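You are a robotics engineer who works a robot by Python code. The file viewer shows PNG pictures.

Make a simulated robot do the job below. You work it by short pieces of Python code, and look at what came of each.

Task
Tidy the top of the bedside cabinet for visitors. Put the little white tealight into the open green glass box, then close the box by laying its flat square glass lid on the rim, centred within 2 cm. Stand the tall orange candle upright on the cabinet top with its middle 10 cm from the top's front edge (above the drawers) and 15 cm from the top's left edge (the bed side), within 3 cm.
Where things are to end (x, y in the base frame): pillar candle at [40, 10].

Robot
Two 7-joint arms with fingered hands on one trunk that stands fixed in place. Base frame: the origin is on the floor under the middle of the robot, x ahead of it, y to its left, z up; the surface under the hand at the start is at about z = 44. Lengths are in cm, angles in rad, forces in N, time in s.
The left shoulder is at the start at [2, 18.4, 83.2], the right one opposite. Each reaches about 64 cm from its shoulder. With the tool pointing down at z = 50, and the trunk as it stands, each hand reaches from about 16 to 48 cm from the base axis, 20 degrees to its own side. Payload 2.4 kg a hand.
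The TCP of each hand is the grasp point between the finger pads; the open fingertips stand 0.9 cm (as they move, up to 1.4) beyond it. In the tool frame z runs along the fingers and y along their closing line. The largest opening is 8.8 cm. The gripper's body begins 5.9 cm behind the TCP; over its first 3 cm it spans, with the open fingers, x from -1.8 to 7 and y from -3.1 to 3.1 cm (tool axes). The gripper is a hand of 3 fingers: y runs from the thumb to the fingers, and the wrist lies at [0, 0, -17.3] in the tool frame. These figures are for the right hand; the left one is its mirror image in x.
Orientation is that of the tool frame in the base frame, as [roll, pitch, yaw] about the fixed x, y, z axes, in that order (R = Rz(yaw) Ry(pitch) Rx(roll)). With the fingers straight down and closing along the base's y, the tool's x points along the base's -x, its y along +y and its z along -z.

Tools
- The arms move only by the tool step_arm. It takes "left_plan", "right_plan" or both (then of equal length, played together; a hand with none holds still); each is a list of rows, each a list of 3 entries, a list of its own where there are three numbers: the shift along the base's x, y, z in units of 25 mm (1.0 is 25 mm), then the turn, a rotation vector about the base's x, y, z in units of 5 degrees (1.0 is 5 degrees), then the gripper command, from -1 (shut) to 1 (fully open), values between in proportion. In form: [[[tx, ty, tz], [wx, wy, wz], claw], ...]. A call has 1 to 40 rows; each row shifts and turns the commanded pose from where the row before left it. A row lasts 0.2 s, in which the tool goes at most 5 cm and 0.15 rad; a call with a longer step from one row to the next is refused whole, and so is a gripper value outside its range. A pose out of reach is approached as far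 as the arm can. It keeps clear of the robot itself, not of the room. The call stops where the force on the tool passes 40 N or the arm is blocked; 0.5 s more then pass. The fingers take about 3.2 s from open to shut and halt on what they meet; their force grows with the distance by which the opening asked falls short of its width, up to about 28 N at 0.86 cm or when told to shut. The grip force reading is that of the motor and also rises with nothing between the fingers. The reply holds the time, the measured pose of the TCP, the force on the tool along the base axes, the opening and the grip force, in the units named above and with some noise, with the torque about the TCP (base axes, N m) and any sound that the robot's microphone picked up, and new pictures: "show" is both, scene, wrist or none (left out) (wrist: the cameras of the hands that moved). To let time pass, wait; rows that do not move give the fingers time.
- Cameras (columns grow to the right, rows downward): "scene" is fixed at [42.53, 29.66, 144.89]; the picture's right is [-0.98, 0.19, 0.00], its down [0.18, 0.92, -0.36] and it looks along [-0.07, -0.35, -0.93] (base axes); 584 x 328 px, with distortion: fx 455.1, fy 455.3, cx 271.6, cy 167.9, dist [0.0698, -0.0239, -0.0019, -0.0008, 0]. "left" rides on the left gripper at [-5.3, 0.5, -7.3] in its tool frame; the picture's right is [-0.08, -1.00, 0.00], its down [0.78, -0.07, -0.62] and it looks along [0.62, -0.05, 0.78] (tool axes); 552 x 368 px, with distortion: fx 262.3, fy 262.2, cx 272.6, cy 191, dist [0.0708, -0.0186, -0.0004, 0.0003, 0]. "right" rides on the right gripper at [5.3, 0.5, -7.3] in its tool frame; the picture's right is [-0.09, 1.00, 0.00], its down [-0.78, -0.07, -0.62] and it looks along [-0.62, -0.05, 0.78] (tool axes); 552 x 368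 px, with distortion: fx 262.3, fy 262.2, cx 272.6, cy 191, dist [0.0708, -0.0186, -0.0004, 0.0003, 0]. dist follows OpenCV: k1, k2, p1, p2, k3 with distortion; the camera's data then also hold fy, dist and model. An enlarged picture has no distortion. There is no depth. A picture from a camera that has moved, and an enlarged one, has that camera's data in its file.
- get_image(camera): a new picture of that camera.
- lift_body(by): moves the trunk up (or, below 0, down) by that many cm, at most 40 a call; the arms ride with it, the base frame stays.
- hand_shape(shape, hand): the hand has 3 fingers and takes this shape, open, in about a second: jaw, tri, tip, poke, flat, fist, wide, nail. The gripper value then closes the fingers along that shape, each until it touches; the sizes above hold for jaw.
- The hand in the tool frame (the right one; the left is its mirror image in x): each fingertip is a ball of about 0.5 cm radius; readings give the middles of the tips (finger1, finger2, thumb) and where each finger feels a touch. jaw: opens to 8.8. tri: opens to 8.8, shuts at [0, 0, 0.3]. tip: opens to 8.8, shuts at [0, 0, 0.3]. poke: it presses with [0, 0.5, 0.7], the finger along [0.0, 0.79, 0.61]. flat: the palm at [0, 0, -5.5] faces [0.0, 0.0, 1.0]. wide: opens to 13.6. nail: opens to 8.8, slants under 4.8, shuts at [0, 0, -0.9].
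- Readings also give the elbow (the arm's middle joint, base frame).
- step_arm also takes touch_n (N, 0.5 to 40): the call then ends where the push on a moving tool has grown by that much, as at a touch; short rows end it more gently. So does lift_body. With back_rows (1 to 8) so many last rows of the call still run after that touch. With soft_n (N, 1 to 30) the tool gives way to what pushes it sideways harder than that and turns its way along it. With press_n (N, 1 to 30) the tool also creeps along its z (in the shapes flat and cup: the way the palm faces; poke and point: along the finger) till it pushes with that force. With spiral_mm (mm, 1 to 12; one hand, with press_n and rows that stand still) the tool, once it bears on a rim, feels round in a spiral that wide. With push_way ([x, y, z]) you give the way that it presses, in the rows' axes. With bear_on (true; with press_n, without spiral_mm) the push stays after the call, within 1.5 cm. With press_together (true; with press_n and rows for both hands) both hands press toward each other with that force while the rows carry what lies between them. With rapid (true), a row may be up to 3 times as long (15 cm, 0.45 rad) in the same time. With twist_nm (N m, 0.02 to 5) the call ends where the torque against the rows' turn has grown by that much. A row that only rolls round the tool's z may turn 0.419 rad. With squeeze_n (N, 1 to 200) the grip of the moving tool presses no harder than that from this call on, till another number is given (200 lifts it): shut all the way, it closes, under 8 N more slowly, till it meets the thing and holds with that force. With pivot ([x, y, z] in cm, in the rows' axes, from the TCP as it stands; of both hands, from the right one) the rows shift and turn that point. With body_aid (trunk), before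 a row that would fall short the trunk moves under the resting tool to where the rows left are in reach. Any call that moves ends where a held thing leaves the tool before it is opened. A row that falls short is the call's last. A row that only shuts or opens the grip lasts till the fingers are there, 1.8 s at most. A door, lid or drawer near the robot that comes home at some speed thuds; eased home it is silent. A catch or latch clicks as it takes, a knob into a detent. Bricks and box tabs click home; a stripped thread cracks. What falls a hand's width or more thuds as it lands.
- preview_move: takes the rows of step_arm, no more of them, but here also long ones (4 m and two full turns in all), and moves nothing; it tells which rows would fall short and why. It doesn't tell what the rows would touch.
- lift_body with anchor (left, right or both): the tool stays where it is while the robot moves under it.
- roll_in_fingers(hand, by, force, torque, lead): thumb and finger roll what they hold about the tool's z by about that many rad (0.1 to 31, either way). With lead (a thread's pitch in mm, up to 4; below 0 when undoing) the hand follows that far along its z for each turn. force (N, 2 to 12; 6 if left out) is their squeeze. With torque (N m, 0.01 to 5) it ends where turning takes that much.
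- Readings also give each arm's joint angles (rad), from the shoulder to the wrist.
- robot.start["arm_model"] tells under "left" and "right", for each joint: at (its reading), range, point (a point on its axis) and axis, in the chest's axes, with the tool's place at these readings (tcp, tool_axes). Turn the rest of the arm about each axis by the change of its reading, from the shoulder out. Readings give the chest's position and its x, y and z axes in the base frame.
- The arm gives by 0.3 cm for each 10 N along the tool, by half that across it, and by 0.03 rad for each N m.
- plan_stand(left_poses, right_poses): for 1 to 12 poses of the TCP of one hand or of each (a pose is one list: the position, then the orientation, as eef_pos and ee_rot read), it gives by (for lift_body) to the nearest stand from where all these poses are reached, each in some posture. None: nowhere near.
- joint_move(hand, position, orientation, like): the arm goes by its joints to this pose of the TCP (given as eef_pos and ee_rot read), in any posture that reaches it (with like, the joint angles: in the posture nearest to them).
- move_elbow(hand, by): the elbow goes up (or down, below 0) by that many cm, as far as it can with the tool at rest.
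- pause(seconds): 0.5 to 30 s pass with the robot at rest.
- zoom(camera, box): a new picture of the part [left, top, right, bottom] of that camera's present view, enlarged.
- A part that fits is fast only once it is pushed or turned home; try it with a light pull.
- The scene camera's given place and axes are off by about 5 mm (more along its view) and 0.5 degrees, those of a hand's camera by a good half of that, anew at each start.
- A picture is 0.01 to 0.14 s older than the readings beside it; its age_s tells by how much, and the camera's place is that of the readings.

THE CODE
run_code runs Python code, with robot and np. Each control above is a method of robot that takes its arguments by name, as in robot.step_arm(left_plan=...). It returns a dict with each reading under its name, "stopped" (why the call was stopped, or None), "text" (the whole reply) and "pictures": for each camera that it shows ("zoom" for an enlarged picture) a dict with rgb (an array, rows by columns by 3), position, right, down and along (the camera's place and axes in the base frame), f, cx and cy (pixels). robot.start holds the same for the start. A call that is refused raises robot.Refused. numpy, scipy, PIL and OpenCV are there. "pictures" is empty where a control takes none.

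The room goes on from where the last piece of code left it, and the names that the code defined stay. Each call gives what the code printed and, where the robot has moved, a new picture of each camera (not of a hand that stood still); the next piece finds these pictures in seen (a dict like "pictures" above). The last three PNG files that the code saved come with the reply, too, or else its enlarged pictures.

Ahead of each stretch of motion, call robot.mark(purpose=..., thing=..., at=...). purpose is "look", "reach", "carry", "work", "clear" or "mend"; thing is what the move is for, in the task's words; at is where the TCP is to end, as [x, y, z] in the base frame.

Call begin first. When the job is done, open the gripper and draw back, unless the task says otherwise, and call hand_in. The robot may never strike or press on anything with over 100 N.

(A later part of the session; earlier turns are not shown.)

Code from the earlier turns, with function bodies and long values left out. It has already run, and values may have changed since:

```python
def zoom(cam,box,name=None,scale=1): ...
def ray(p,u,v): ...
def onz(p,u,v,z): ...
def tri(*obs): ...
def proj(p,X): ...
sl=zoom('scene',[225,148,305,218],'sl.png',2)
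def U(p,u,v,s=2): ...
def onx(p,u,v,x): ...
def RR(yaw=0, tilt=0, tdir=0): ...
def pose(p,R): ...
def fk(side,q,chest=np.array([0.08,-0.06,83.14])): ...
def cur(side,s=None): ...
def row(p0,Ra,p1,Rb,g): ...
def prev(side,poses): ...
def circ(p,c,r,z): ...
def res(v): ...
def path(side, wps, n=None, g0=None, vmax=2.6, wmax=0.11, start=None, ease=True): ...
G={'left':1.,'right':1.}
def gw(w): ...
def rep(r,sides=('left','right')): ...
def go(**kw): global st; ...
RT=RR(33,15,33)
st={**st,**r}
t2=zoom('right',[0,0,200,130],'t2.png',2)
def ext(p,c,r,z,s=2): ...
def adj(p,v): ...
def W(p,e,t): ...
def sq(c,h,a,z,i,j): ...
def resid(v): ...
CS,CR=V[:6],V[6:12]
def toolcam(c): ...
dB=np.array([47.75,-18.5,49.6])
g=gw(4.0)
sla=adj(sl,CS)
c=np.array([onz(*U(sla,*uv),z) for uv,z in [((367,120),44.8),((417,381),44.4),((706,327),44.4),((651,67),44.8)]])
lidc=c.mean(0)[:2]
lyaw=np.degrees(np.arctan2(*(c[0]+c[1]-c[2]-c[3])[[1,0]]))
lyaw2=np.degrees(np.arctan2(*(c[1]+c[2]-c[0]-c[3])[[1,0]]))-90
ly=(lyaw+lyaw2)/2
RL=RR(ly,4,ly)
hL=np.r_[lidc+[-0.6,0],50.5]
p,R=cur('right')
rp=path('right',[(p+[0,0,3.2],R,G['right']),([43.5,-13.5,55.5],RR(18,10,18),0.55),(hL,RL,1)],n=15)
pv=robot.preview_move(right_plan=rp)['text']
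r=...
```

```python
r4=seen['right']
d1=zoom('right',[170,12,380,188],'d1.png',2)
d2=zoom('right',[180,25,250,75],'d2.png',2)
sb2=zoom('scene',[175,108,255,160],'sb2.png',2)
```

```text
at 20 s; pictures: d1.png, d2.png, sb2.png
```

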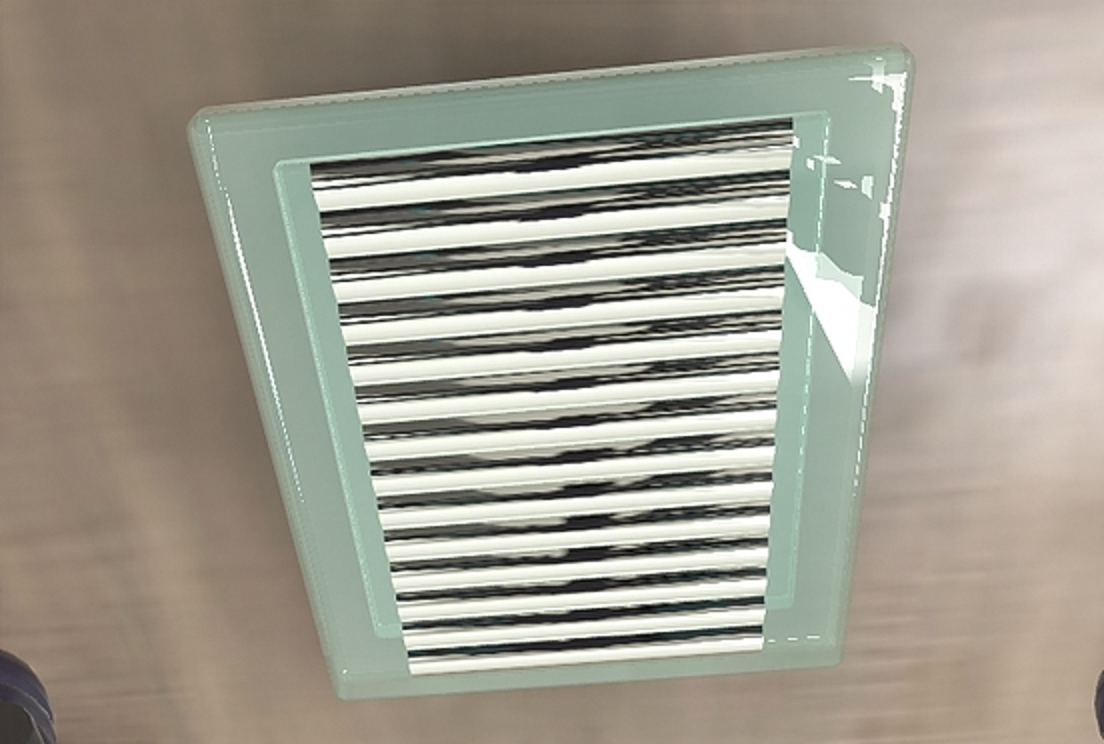

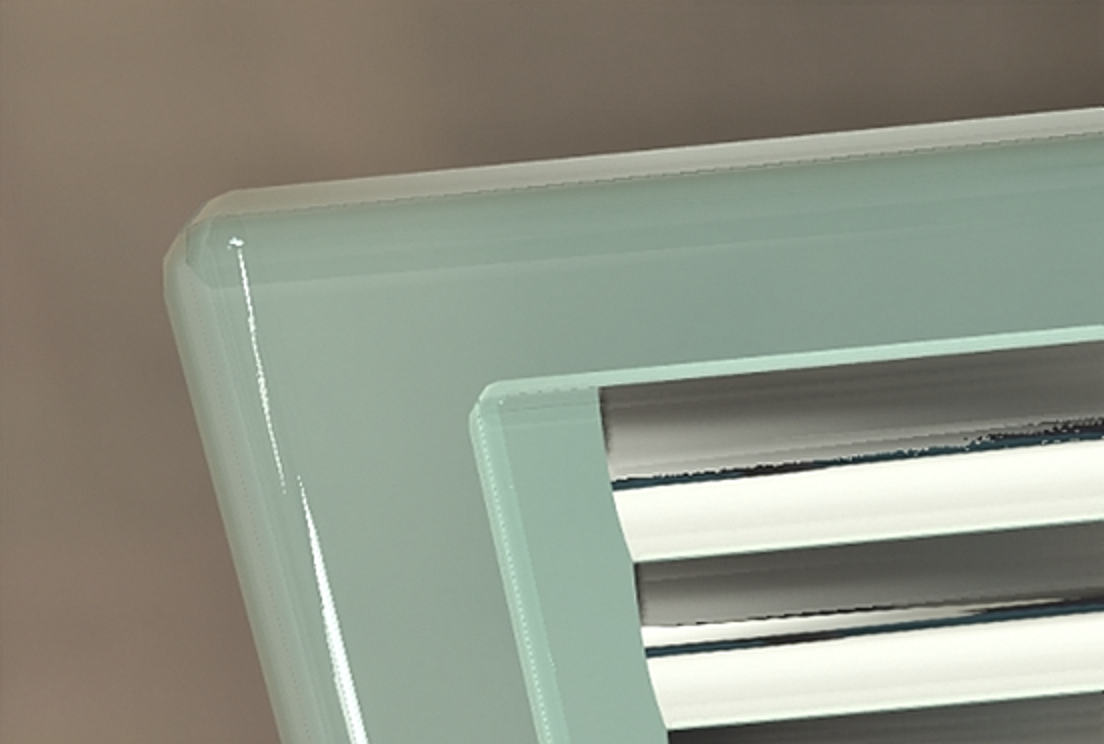

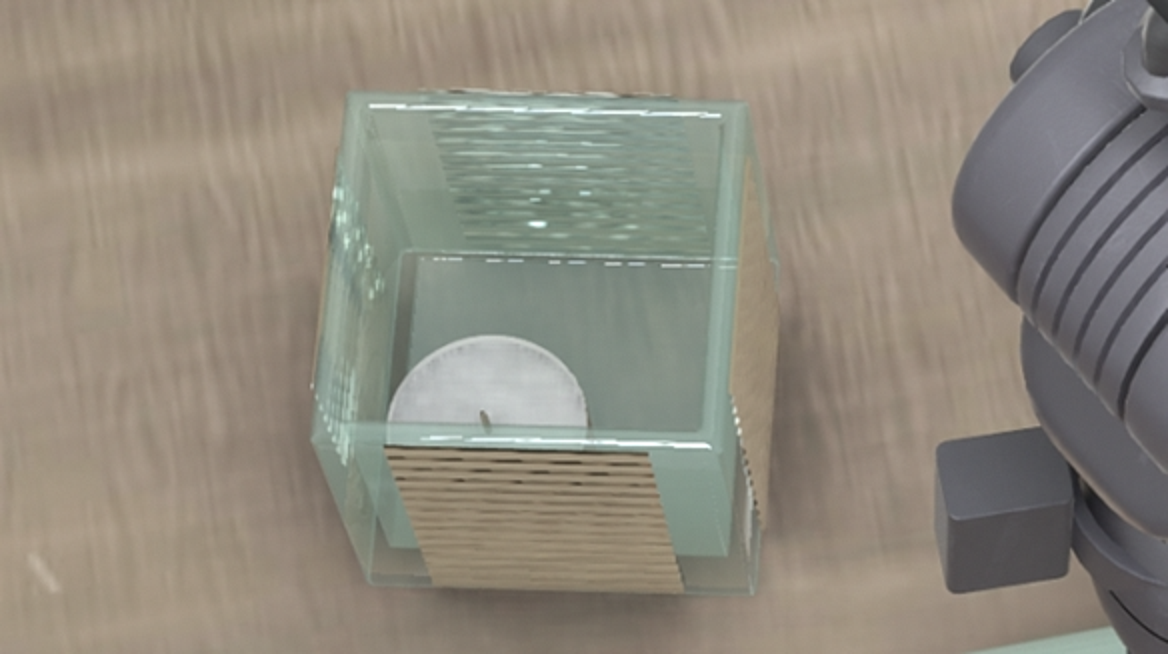

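```python
d1a=adj(d1,CR);t2a=adj(t2,CR)
p,R=cur('right');print(R.T@(d1['position']-p))
print('plug',np.array([onz(*U(d1a,*uv),z) for uv,z in [((277,158),44.05),((826,111),44.05),((789,607),44.25),((374,641),44.25)]]))
for zt in (44.6,44.7,44.8,44.9):
    print(zt,np.array([onz(*U(d1a,*uv),zt) for uv in [(186,122),(916,52),(841,666),(337,700)]]).round(2).tolist())
print('near bottom',[onz(*U(d1a,*uv),44.35) for uv in [(200,107),(903,42)]])
print('ribs',tri(U(d1a,762,649),U(t2a,719,558),U(sla,423,329)),tri(U(d1a,410,676),U(t2a,70,320),U(sla,390,154)),tri(U(d1a,310,163),U(sla,640,107)),tri(U(d1a,793,117),U(sla,678,281)))
print('corner',tri(U(d1a,841,666),U(t2a,848,633)),tri(U(d1a,337,700),U(sla,367,120)),'plug',tri(U(d1a,789,607),U(t2a,803,521)))
```

```text
[ 5.44  0.41 -7.37]
plug [[ 34.78 -11.02  44.05]
 [ 34.81  -5.22  44.05]
 [ 40.92  -5.25  44.25]
 [ 40.99 -11.08  44.25]]
44.6 [[34.25, -11.72, 44.6], [34.24, -4.51, 44.6], [41.75, -4.53, 44.6], [41.73, -11.72, 44.6]]
44.7 [[34.23, -11.69, 44.7], [34.22, -4.54, 44.7], [41.67, -4.55, 44.7], [41.65, -11.69, 44.7]]
44.8 [[34.2, -11.66, 44.8], [34.19, -4.56, 44.8], [41.59, -4.58, 44.8], [41.57, -11.66, 44.8]]
44.9 [[34.18, -11.63, 44.9], [34.17, -4.59, 44.9], [41.51, -4.61, 44.9], [41.49, -11.63, 44.9]]
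near bottom [array([ 34.18, -11.61,  44.35]), array([34.19, -4.58, 44.35])]
ribs (array([41.23, -5.68, 44.85]), [0.06, 0.06, 0.02]) (array([ 41.24, -10.5 ,  44.86]), [0.06, 0.06, 0.02]) (array([ 34.72, -10.58,  44.63]), [0.02, 0.02]) (array([34.69, -5.71, 44.76]), [0.03, 0.03])
corner (array([41.9 , -4.48, 44.48]), [0.04, 0.04]) (array([ 41.64, -11.64,  44.69]), [0.05, 0.05]) plug (array([41.27, -5.14, 43.84]), [0.05, 0.05])
at 20 s; pictures: none, as the robot has not moved
```

```python
RL=RR(0,2,0)
gL=np.array([37.92,-8.05,44.95])
robot.mark(purpose='reach',thing='flat square glass lid',at=gL.tolist())
g=gw(8.1)
rp=path('right',[(gL+[0,0,0.45],RL,g)],n=7)+[[[0,0,-0.03],[0,0,0],g]]*11
r=go(right_plan=rp,touch_n=1.5)
```

```text
t 25.0 stopped stopped in row 18 (right hand): the force on the tool changed by as much as was asked; the commanded pose now lies on the row's line, as far along as the tool got chest [0.14, -0.04, 78.73]
right {'eef_pos': [37.92, -8.01, 44.8], 'ee_rot': [-3.14, 0.037, 3.138], 'wrist_force': [0.6, -0.3, 2.0], 'torque': [0.12, 0.03, 0.01], 'width': 8.1, 'finger_force': 0.0, 'shape': 'jaw', 'fingertips': [[0.81, 4.63, 0.35], [-0.81, 4.53, 0.24], [-0.01, -4.73, 0.29]], 'touch': [[0.9, 4.91, 0.85], None, None], 'joint angles': [1.744, -0.211, 0.155, 1.251, -0.284, -0.469, -1.082], 'elbow': [25.25, -12.81, 80.25]}
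right joints allow a turn about the tool's z of [4.538, -2.443]
stopped in row 18 (right hand) the force on the tool changed by as much as was asked; the commanded pose now lies on the row's line, as far along as the tool got
at 25 s; pictures: scene, right
```

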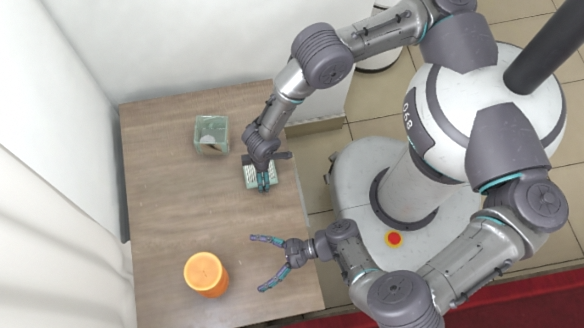

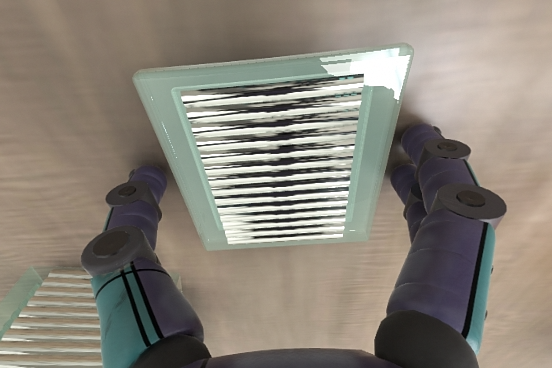

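```python
r=go(right_plan=[[[0,0,0.02],[0,0,0],gw(7.6)],[[0,0,0],[0,0,0],-1],[[0,0,0],[0,0,0],-1]],squeeze_n=10)
st5=dict(st)
d3=zoom('right',[100,25,460,265],'d3.png',2)
```

```text
t 26.1 stopped None chest [0.14, -0.03, 78.73]
right {'eef_pos': [37.99, -8.04, 44.94], 'ee_rot': [3.141, 0.037, 3.138], 'wrist_force': [0.2, 0.4, 0.7], 'mean force': [-0.2, 0.27, 2.0], 'torque': [0.13, 0.05, 0.01], 'width': 7.24, 'finger_force': 10.2, 'shape': 'jaw', 'fingertips': [[0.82, 4.08, 0.36], [-0.79, 4.01, 0.4], [0.01, -3.78, 0.45]], 'touch': [[0.88, 3.98, 0.68], [-0.82, 3.8, 0.35], [0.01, -3.55, 0.38]], 'joint angles': [1.749, -0.209, 0.157, 1.257, -0.284, -0.469, -1.082], 'elbow': [25.37, -13.11, 80.4]}
right joints allow a turn about the tool's z of [4.538, -2.443]
at 26 s; pictures: scene, right, d3.png
```

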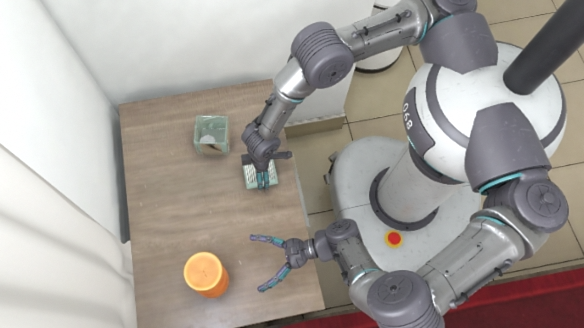

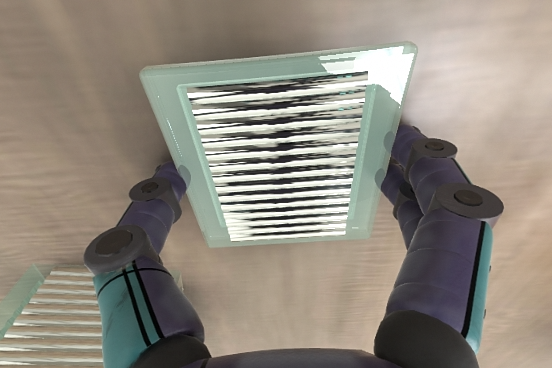

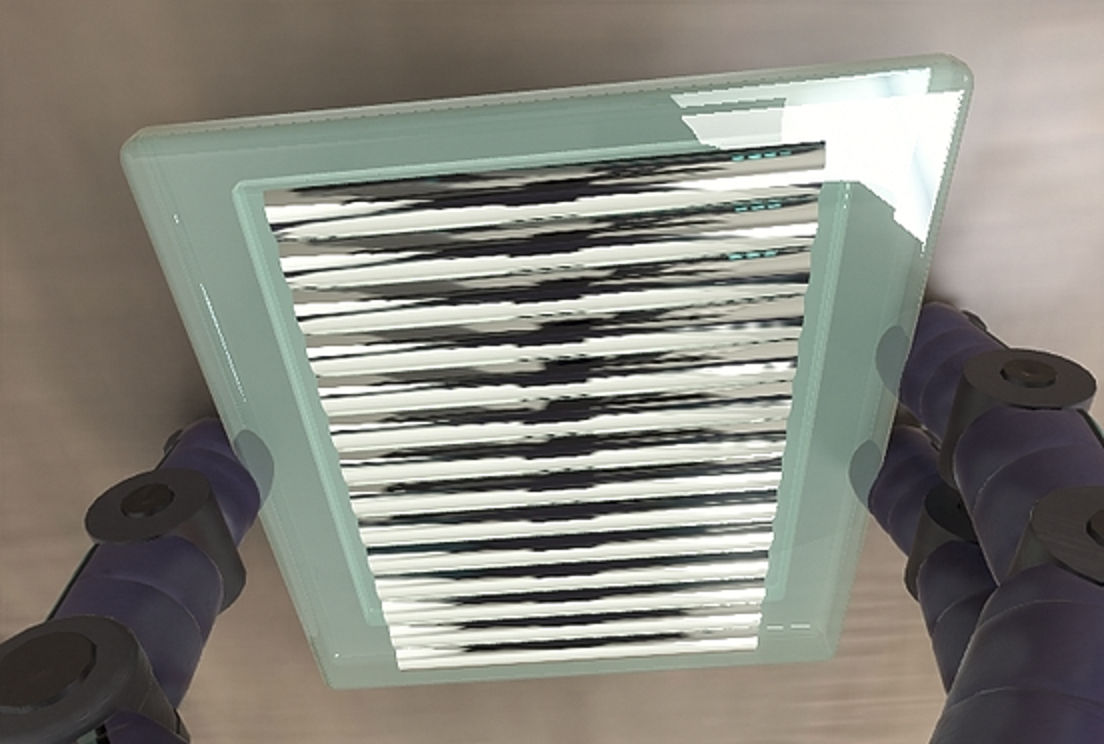

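```python
RB=RR(-12.9,2,-12.9)
pB=np.array([47.32,-18.28,51.3])-0.13*RB[:,1]
robot.mark(purpose='carry',thing='flat square glass lid',at=pB.tolist())
r=go(right_plan=[[[0,0,d/2.5],[0,0,0],-1] for d in (0.3,0.6,0.8,0.8)])
d4=zoom('right',[100,25,460,265],'d4.png',2)
```

```text
t 27.5 stopped stopped in row 4 (right hand): the held thing left the tool; the commanded pose is now the measured one chest [0.14, -0.03, 78.73]
right {'eef_pos': [37.86, -8.02, 47.34], 'ee_rot': [-3.137, 0.037, 3.136], 'wrist_force': [0.3, -0.8, -0.1], 'torque': [0.01, -0.01, 0.0], 'width': 4.38, 'finger_force': 0.1, 'shape': 'jaw', 'fingertips': [[0.76, 2.88, 0.32], [-0.8, 2.63, 0.35], [-0.01, -2.62, 0.39]], 'joint angles': [1.847, -0.201, 0.176, 1.339, -0.279, -0.483, -1.082], 'elbow': [25.18, -13.21, 82.65]}
right joints allow a turn about the tool's z of [4.538, -2.443]
stopped in row 4 (right hand) the held thing left the tool; the commanded pose is now the measured one
at 28 s; pictures: scene, right, d4.png
```

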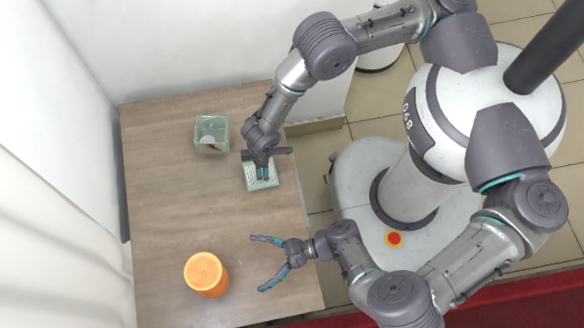

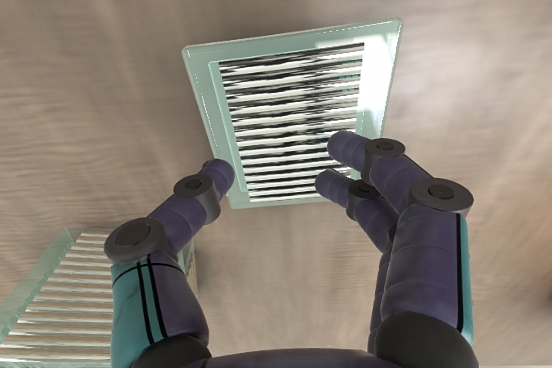

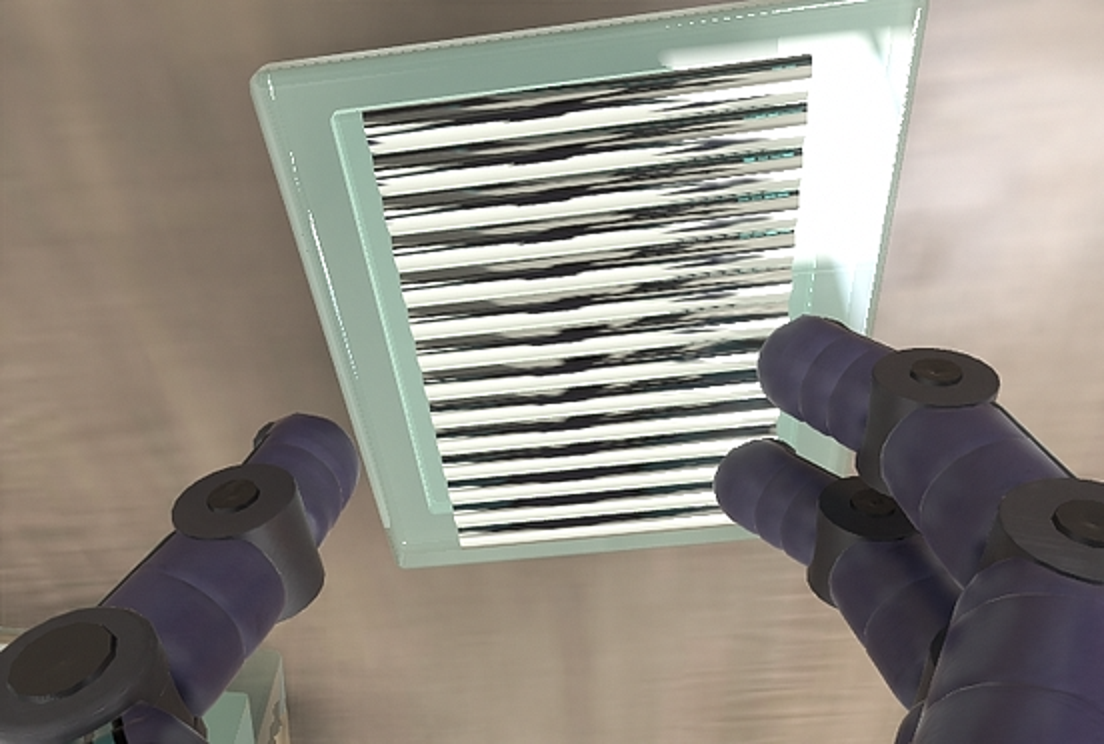

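```python
G['right']=gw(4.38)
e1=zoom('left',[500,295,552,368],'e1.png',2)
e2=zoom('scene',[238,160,290,200],'e2.png',2)
e3=zoom('right',[170,30,260,120],'e3.png',2)
d4a=adj(d4,CR);d3a=adj(d3,CR)
for nm,pp,uvs in [('now',d4a,[(247,72),(930,-8),(401,569)]),('grip',d3a,[(116,143),(978,63),(834,659),(329,689)])]:
    print(nm,np.array([onz(*U(pp,*uv),44.7) for uv in uvs]).round(2).tolist())
print('ribs grip',np.array([onz(*U(d3a,*uv),44.75) for uv in [(262,192),(826,142),(757,650),(399,671)]]).round(2).tolist())
print('ribs now',np.array([onz(*U(d4a,*uv),44.75) for uv in [(361,112),(812,54),(460,548)]]).round(2).tolist())
print('ribs hover',np.array([onz(*U(d1a,*uv),44.75) for uv in [(310,163),(793,117),(762,649),(410,676)]]).round(2).tolist())
```

```text
now [[34.28, -11.15, 44.7], [34.18, -3.94, 44.7], [41.87, -10.92, 44.7]]
grip [[34.28, -11.55, 44.7], [34.32, -4.35, 44.7], [41.85, -4.41, 44.7], [41.82, -11.59, 44.7]]
ribs grip [[34.78, -10.41, 44.75], [34.82, -5.51, 44.75], [41.49, -5.52, 44.75], [41.45, -10.49, 44.75]]
ribs now [[34.78, -10.0, 44.75], [34.64, -5.08, 44.75], [41.43, -9.85, 44.75]]
ribs hover [[34.68, -10.54, 44.75], [34.67, -5.69, 44.75], [41.24, -5.68, 44.75], [41.28, -10.57, 44.75]]
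at 29 s; pictures: e1.png, e2.png, e3.png
```

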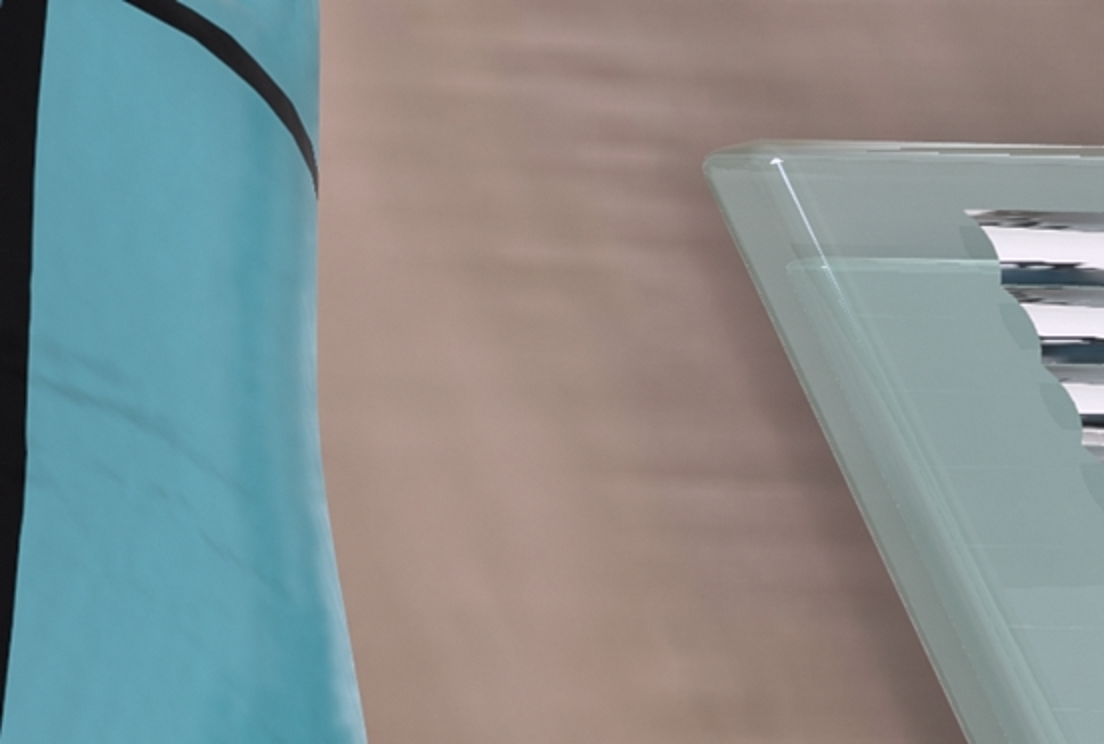

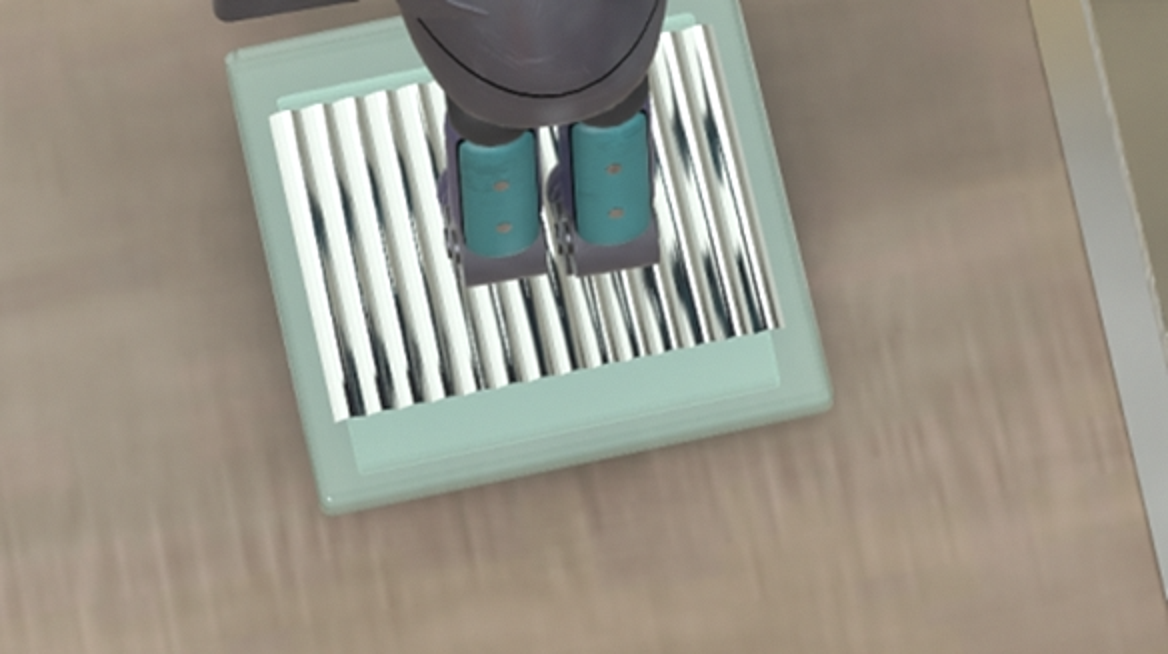

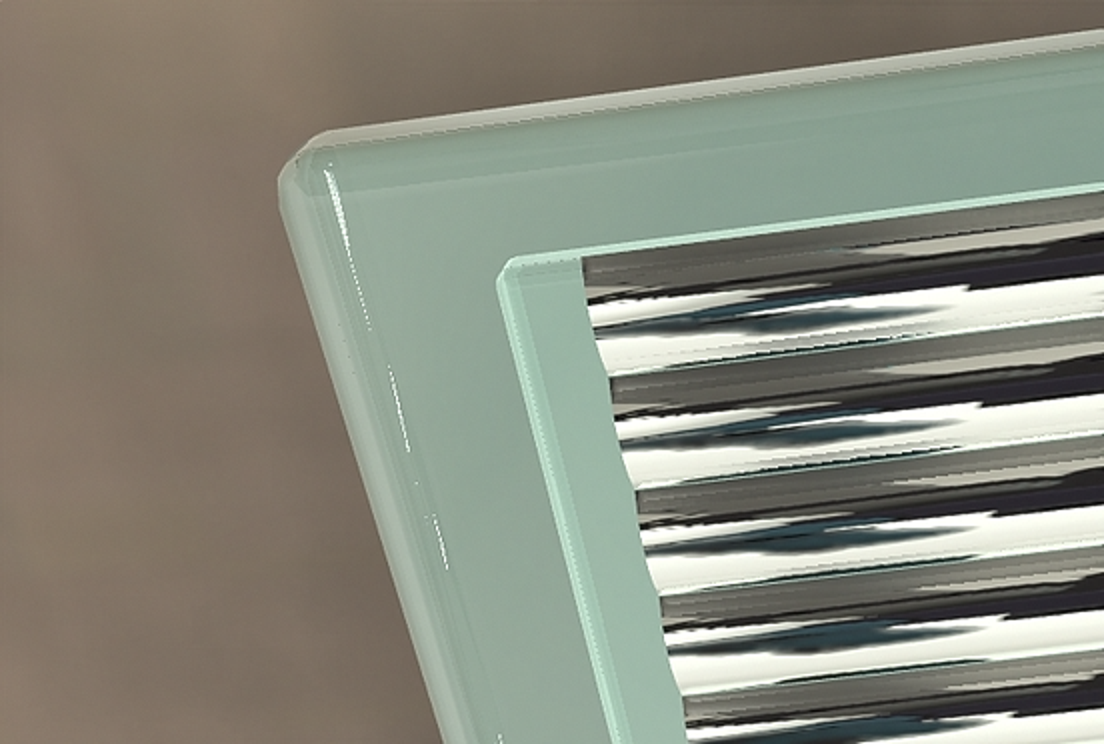

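```python
c=np.array([onz(*U(adj(e2,CS),*uv),z) for uv,z in [((225,53),44.8),((325,517),44.4),((835,409),44.4)]]);print(c,(c[0]+c[2])/2,np.degrees(np.arctan2(*(c[1]-c[2])[[1,0]])))
RL=RR(1.3,0,0)
gL=np.array([37.93,-7.45,44.85])
robot.mark(purpose='mend',thing='flat square glass lid',at=gL.tolist())
g=gw(8.1);G['right']=gw(3.2)
rp=path('right',[(gL+[0,0,1.6],RL,g)],n=10,ease=False)+[[[0,0,-d/2.5],[0,0,0],g] for d in (0.2,0.4,0.4,0.3)]
r=go(right_plan=rp)
r=go(right_plan=[[[0,0,0],[0,0,0],g]]*5,press_n=3)
d5=zoom('right',[100,25,460,265],'d5.png',2)
```

```text
[[ 41.68 -10.91  44.8 ]
 [ 41.5   -3.79  44.4 ]
 [ 34.06  -3.96  44.4 ]] [37.87 -7.44 44.6 ] 1.3073762793294568
t 32.4 stopped None chest [0.15, -0.04, 78.73]
right {'eef_pos': [37.92, -7.59, 45.17], 'ee_rot': [3.138, 0.002, -3.12], 'wrist_force': [0.6, 0.8, -0.4], 'torque': [-0.01, 0.01, -0.02], 'width': 8.05, 'finger_force': 0.0, 'shape': 'jaw', 'fingertips': [[0.84, 4.61, 0.33], [-0.8, 4.6, 0.27], [-0.02, -4.65, 0.27]], 'joint angles': [1.733, -0.199, 0.187, 1.203, -0.29, -0.545, -1.119], 'elbow': [25.56, -13.14, 80.12]}
right joints allow a turn about the tool's z of [4.538, -2.269]
t 33.9 stopped None chest [0.13, -0.03, 78.74]
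right {'eef_pos': [37.9, -7.49, 44.78], 'ee_rot': [3.138, 0.002, -3.12], 'wrist_force': [0.1, -0.2, 3.2], 'mean force': [0.19, -0.06, 0.91], 'torque': [0.03, 0.02, -0.01], 'width': 8.12, 'finger_force': 0.0, 'shape': 'jaw', 'fingertips': [[0.84, 4.61, 0.33], [-0.8, 4.6, 0.27], [-0.02, -4.65, 0.27]], 'touch': [[0.81, 4.72, 0.76], [-0.82, 4.59, 0.76], [-0.01, -4.65, 0.84]], 'joint angles': [1.717, -0.201, 0.183, 1.189, -0.291, -0.543, -1.117], 'elbow': [25.59, -13.41, 79.7]}
right joints allow a turn about the tool's z of [4.538, -2.269]
at 34 s; pictures: scene, right, d5.png
```

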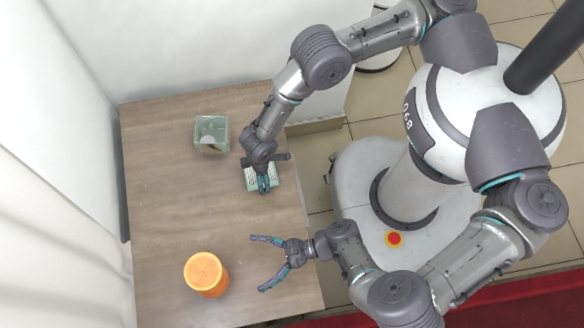

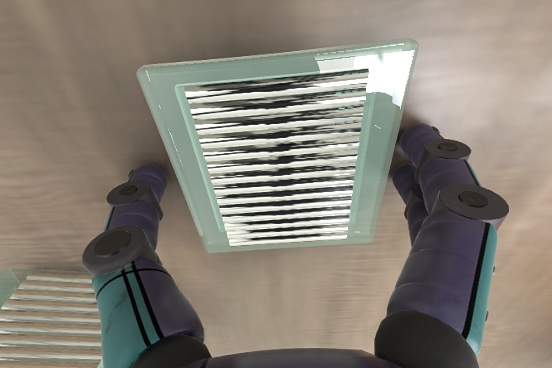

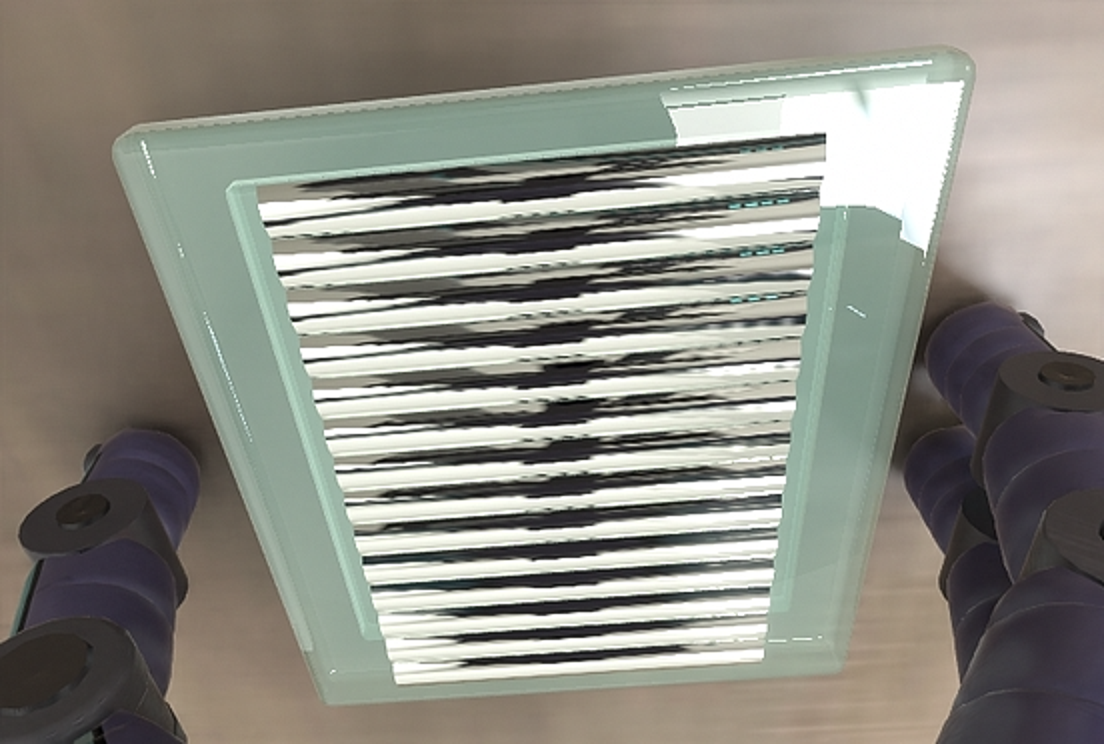

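```python
r=go(right_plan=[[[0,0,0],[0,0,0],-1]]*3,press_n=3,squeeze_n=5)
d6=zoom('right',[100,25,460,265],'d6.png',2)
d7=zoom('right',[360,110,450,215],'d7.png',2)
d8=zoom('right',[130,145,210,215],'d8.png',2)
```

```text
t 35.7 stopped None chest [0.14, -0.03, 78.73]
right {'eef_pos': [37.95, -7.39, 44.85], 'ee_rot': [3.138, 0.002, -3.12], 'wrist_force': [-0.9, 0.3, 0.9], 'mean force': [-0.35, 0.43, 3.92], 'torque': [0.0, -0.01, 0.01], 'width': 6.77, 'finger_force': 5.0, 'shape': 'jaw', 'fingertips': [[0.72, 3.88, 0.3], [-0.79, 3.84, 0.27], [0.06, -4.07, 0.25]], 'touch': [[0.69, 3.51, 0.46], [-0.81, 3.72, 0.47], [0.0, -3.69, 0.22]], 'joint angles': [1.719, -0.199, 0.185, 1.189, -0.291, -0.545, -1.119], 'elbow': [25.59, -13.41, 79.7]}
right joints allow a turn about the tool's z of [4.538, -2.269]
at 36 s; pictures: scene, right, d6.png, d7.png, d8.png
```

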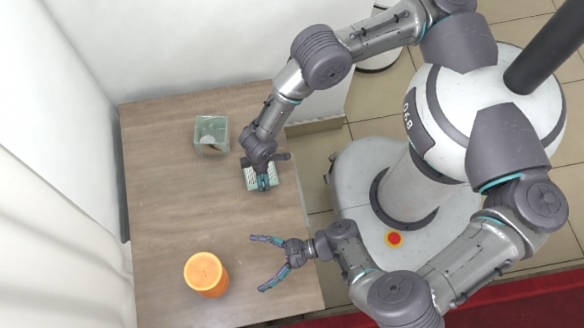

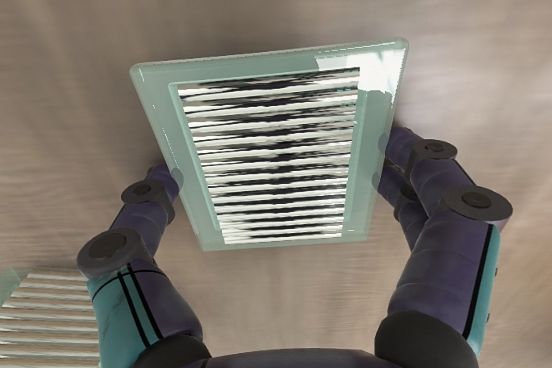

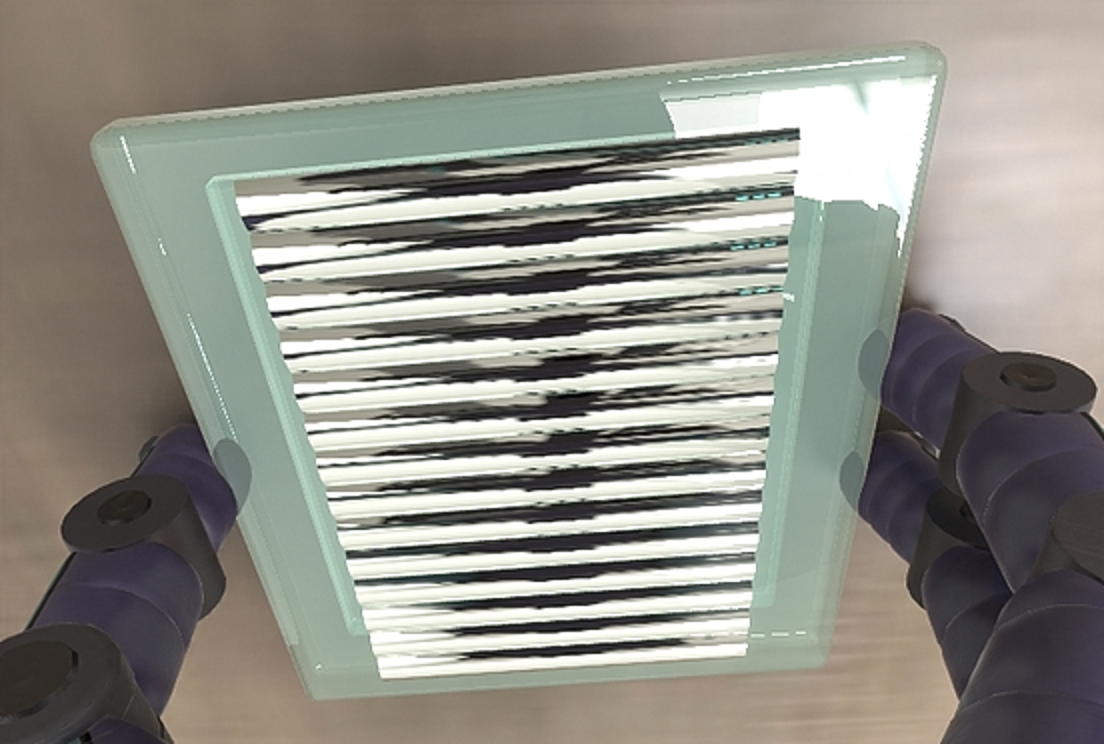

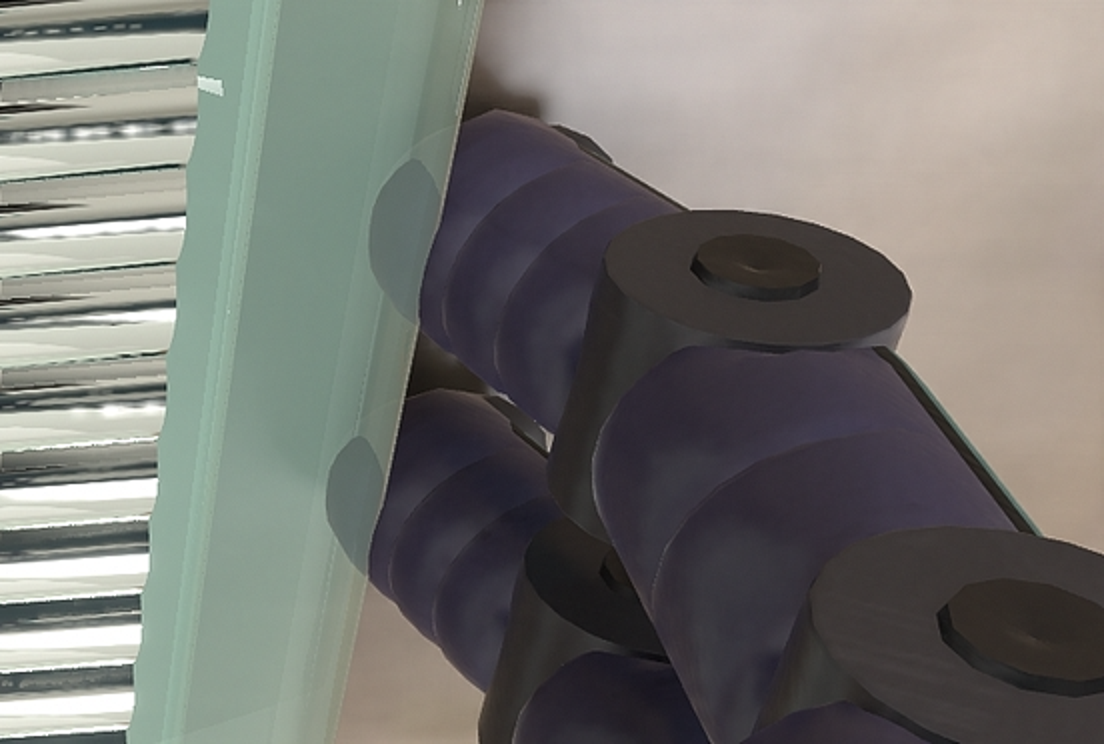

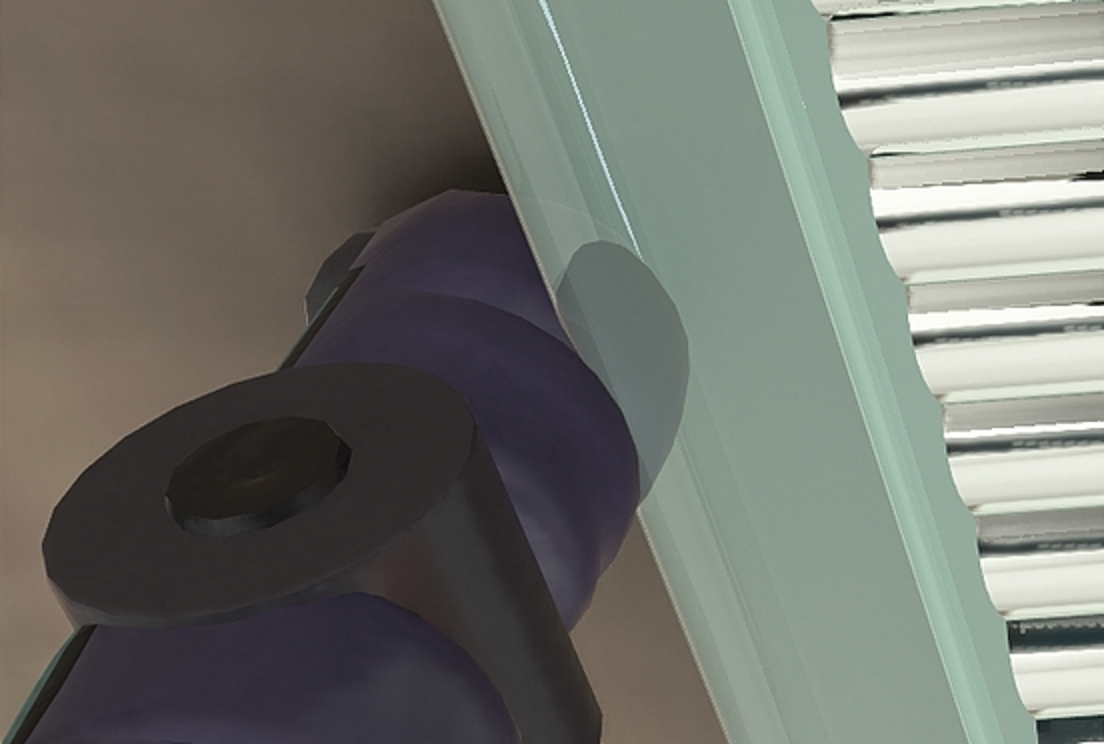

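```python
robot.mark(purpose='carry',thing='flat square glass lid',at=pB.tolist())
r=go(right_plan=[[[0,0,d/2.5],[0,0,0],-1] for d in (0.06,0.08,0.08,0.08,0,0,0)])
d9=zoom('right',[100,25,460,265],'d9.png',2)
d7=zoom('right',[360,110,450,215],'d7.png',2)
d8=zoom('right',[130,145,210,215],'d8.png',2)
```

```text
t 37.2 stopped None chest [0.15, -0.04, 78.73]
right {'eef_pos': [37.94, -7.5, 45.09], 'ee_rot': [3.138, 0.002, -3.12], 'wrist_force': [0.4, -0.1, -1.5], 'mean force': [0.17, -0.23, -0.78], 'torque': [0.01, 0.0, 0.03], 'width': 6.69, 'finger_force': 5.1, 'shape': 'jaw', 'fingertips': [[0.85, 3.79, 0.31], [-0.79, 3.84, 0.36], [0.06, -4.07, 0.25]], 'touch': [[0.81, 3.48, 0.29], [-0.85, 3.46, 0.43], [-0.08, -3.7, 0.13]], 'joint angles': [1.73, -0.201, 0.185, 1.201, -0.29, -0.543, -1.117], 'elbow': [25.5, -13.07, 80.0]}
right joints allow a turn about the tool's z of [4.538, -2.269]
at 37 s; pictures: scene, d9.png, d7.png, d8.png
```

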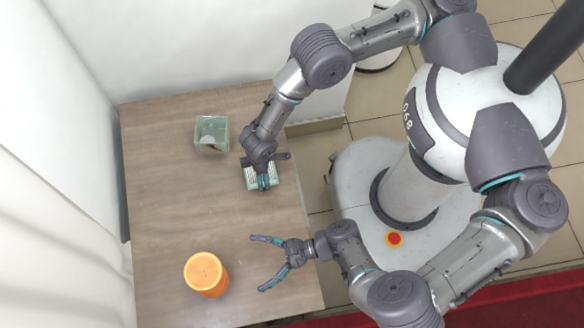

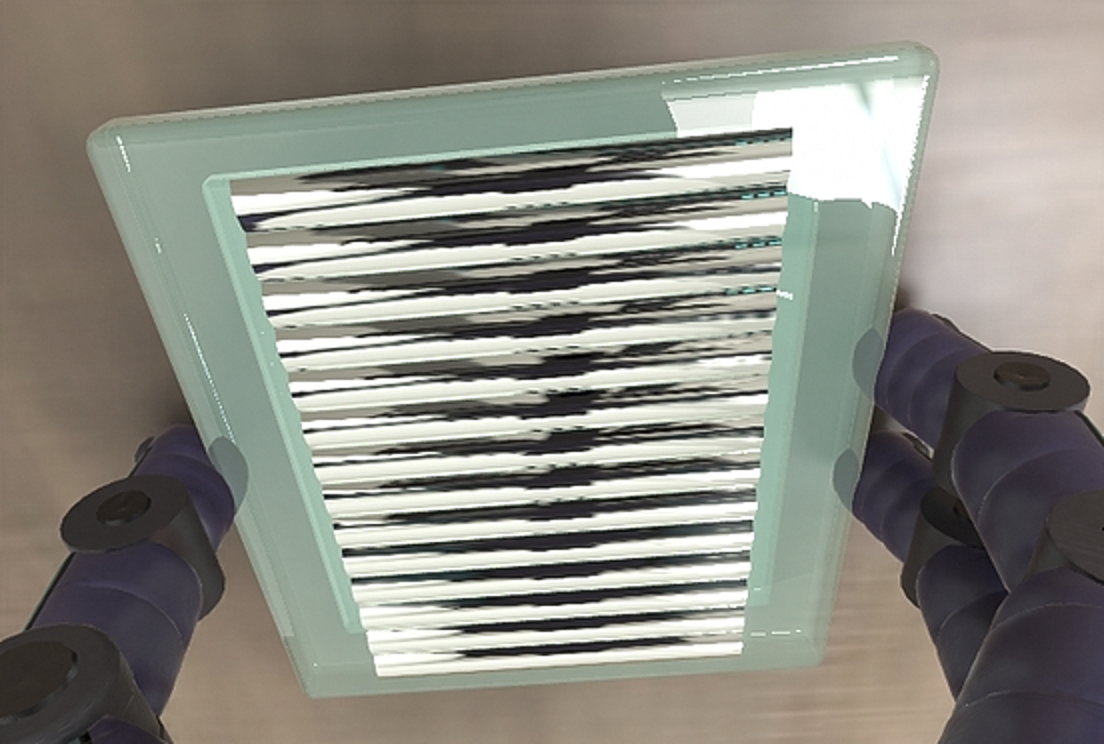

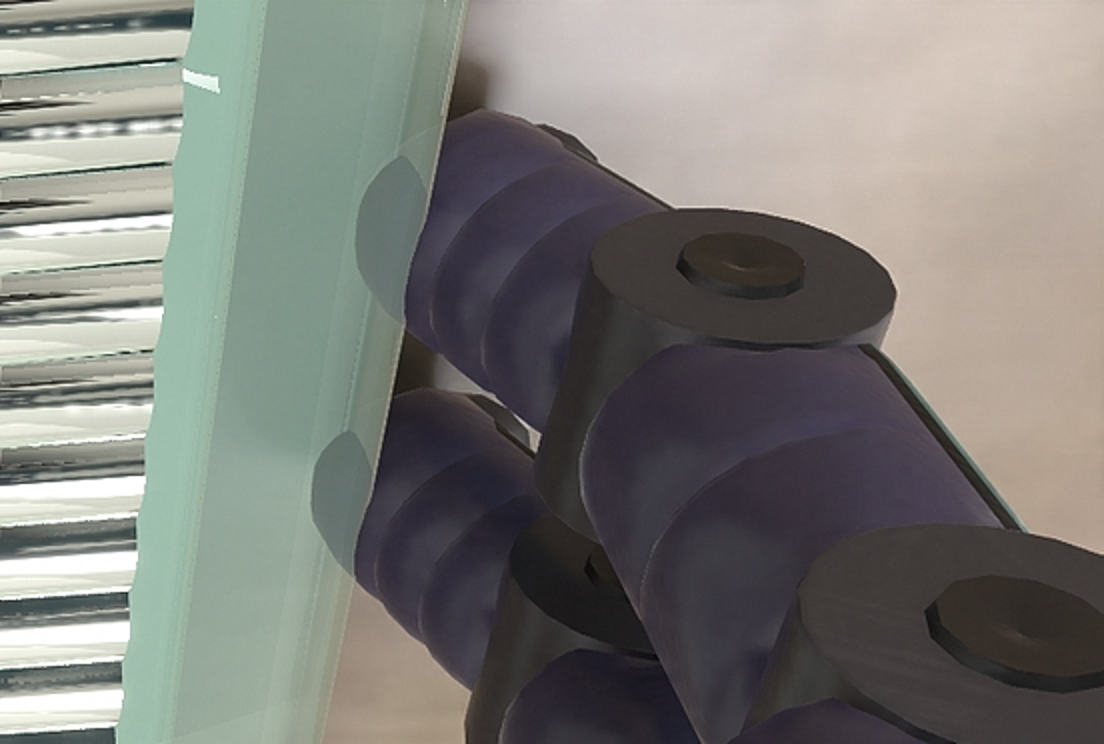

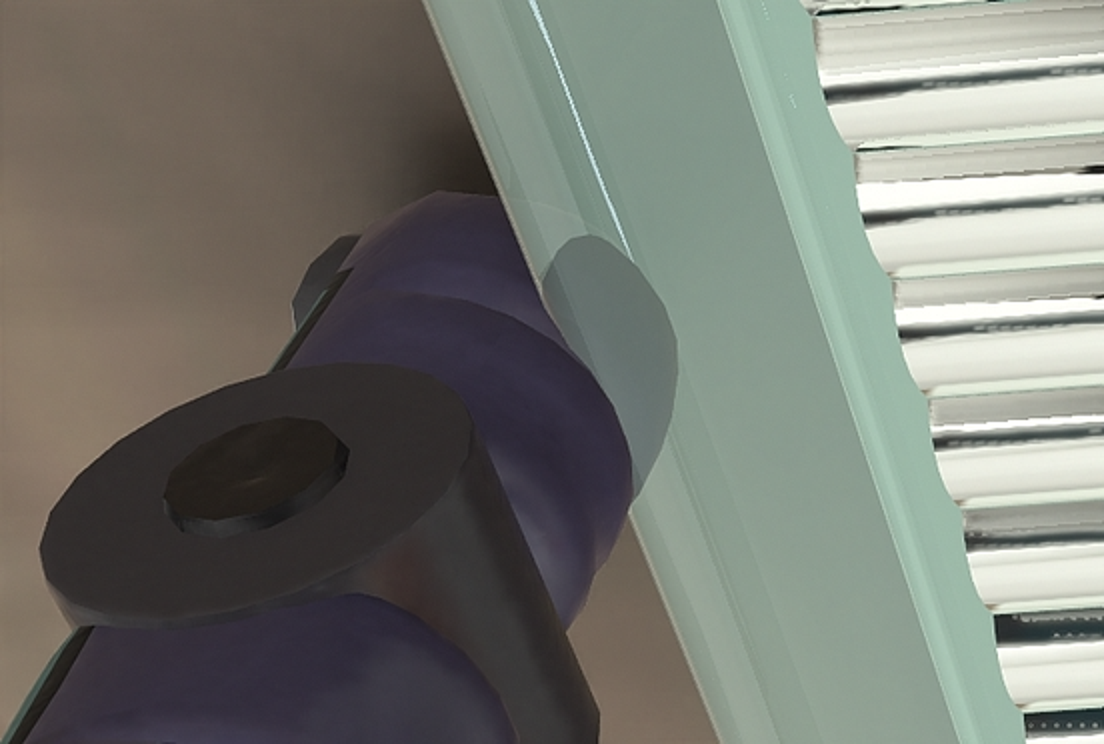

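```python
r=go(right_plan=[[[0,0,d/2.5],[0,0,0],-1] for d in (0.15,0.3,0.4,0.45,0.4,0.25)])
d10=zoom('right',[100,25,460,265],'d10.png',2)
```

```text
t 38.7 stopped None chest [0.15, -0.03, 78.73]
right {'eef_pos': [37.95, -7.47, 47.07], 'ee_rot': [3.138, 0.002, -3.12], 'wrist_force': [-0.4, 0.4, -0.6], 'torque': [-0.01, -0.01, 0.02], 'width': 6.69, 'finger_force': 5.2, 'shape': 'jaw', 'fingertips': [[0.85, 3.79, 0.31], [-0.79, 3.84, 0.36], [0.06, -4.07, 0.25]], 'touch': [[0.82, 3.41, 0.26], [-0.67, 3.56, 0.38], [-0.02, -3.62, 0.09]], 'joint angles': [1.808, -0.194, 0.202, 1.269, -0.284, -0.553, -1.114], 'elbow': [25.61, -13.3, 82.06]}
right joints allow a turn about the tool's z of [4.538, -2.269]
at 39 s; pictures: scene, right, d10.png
```

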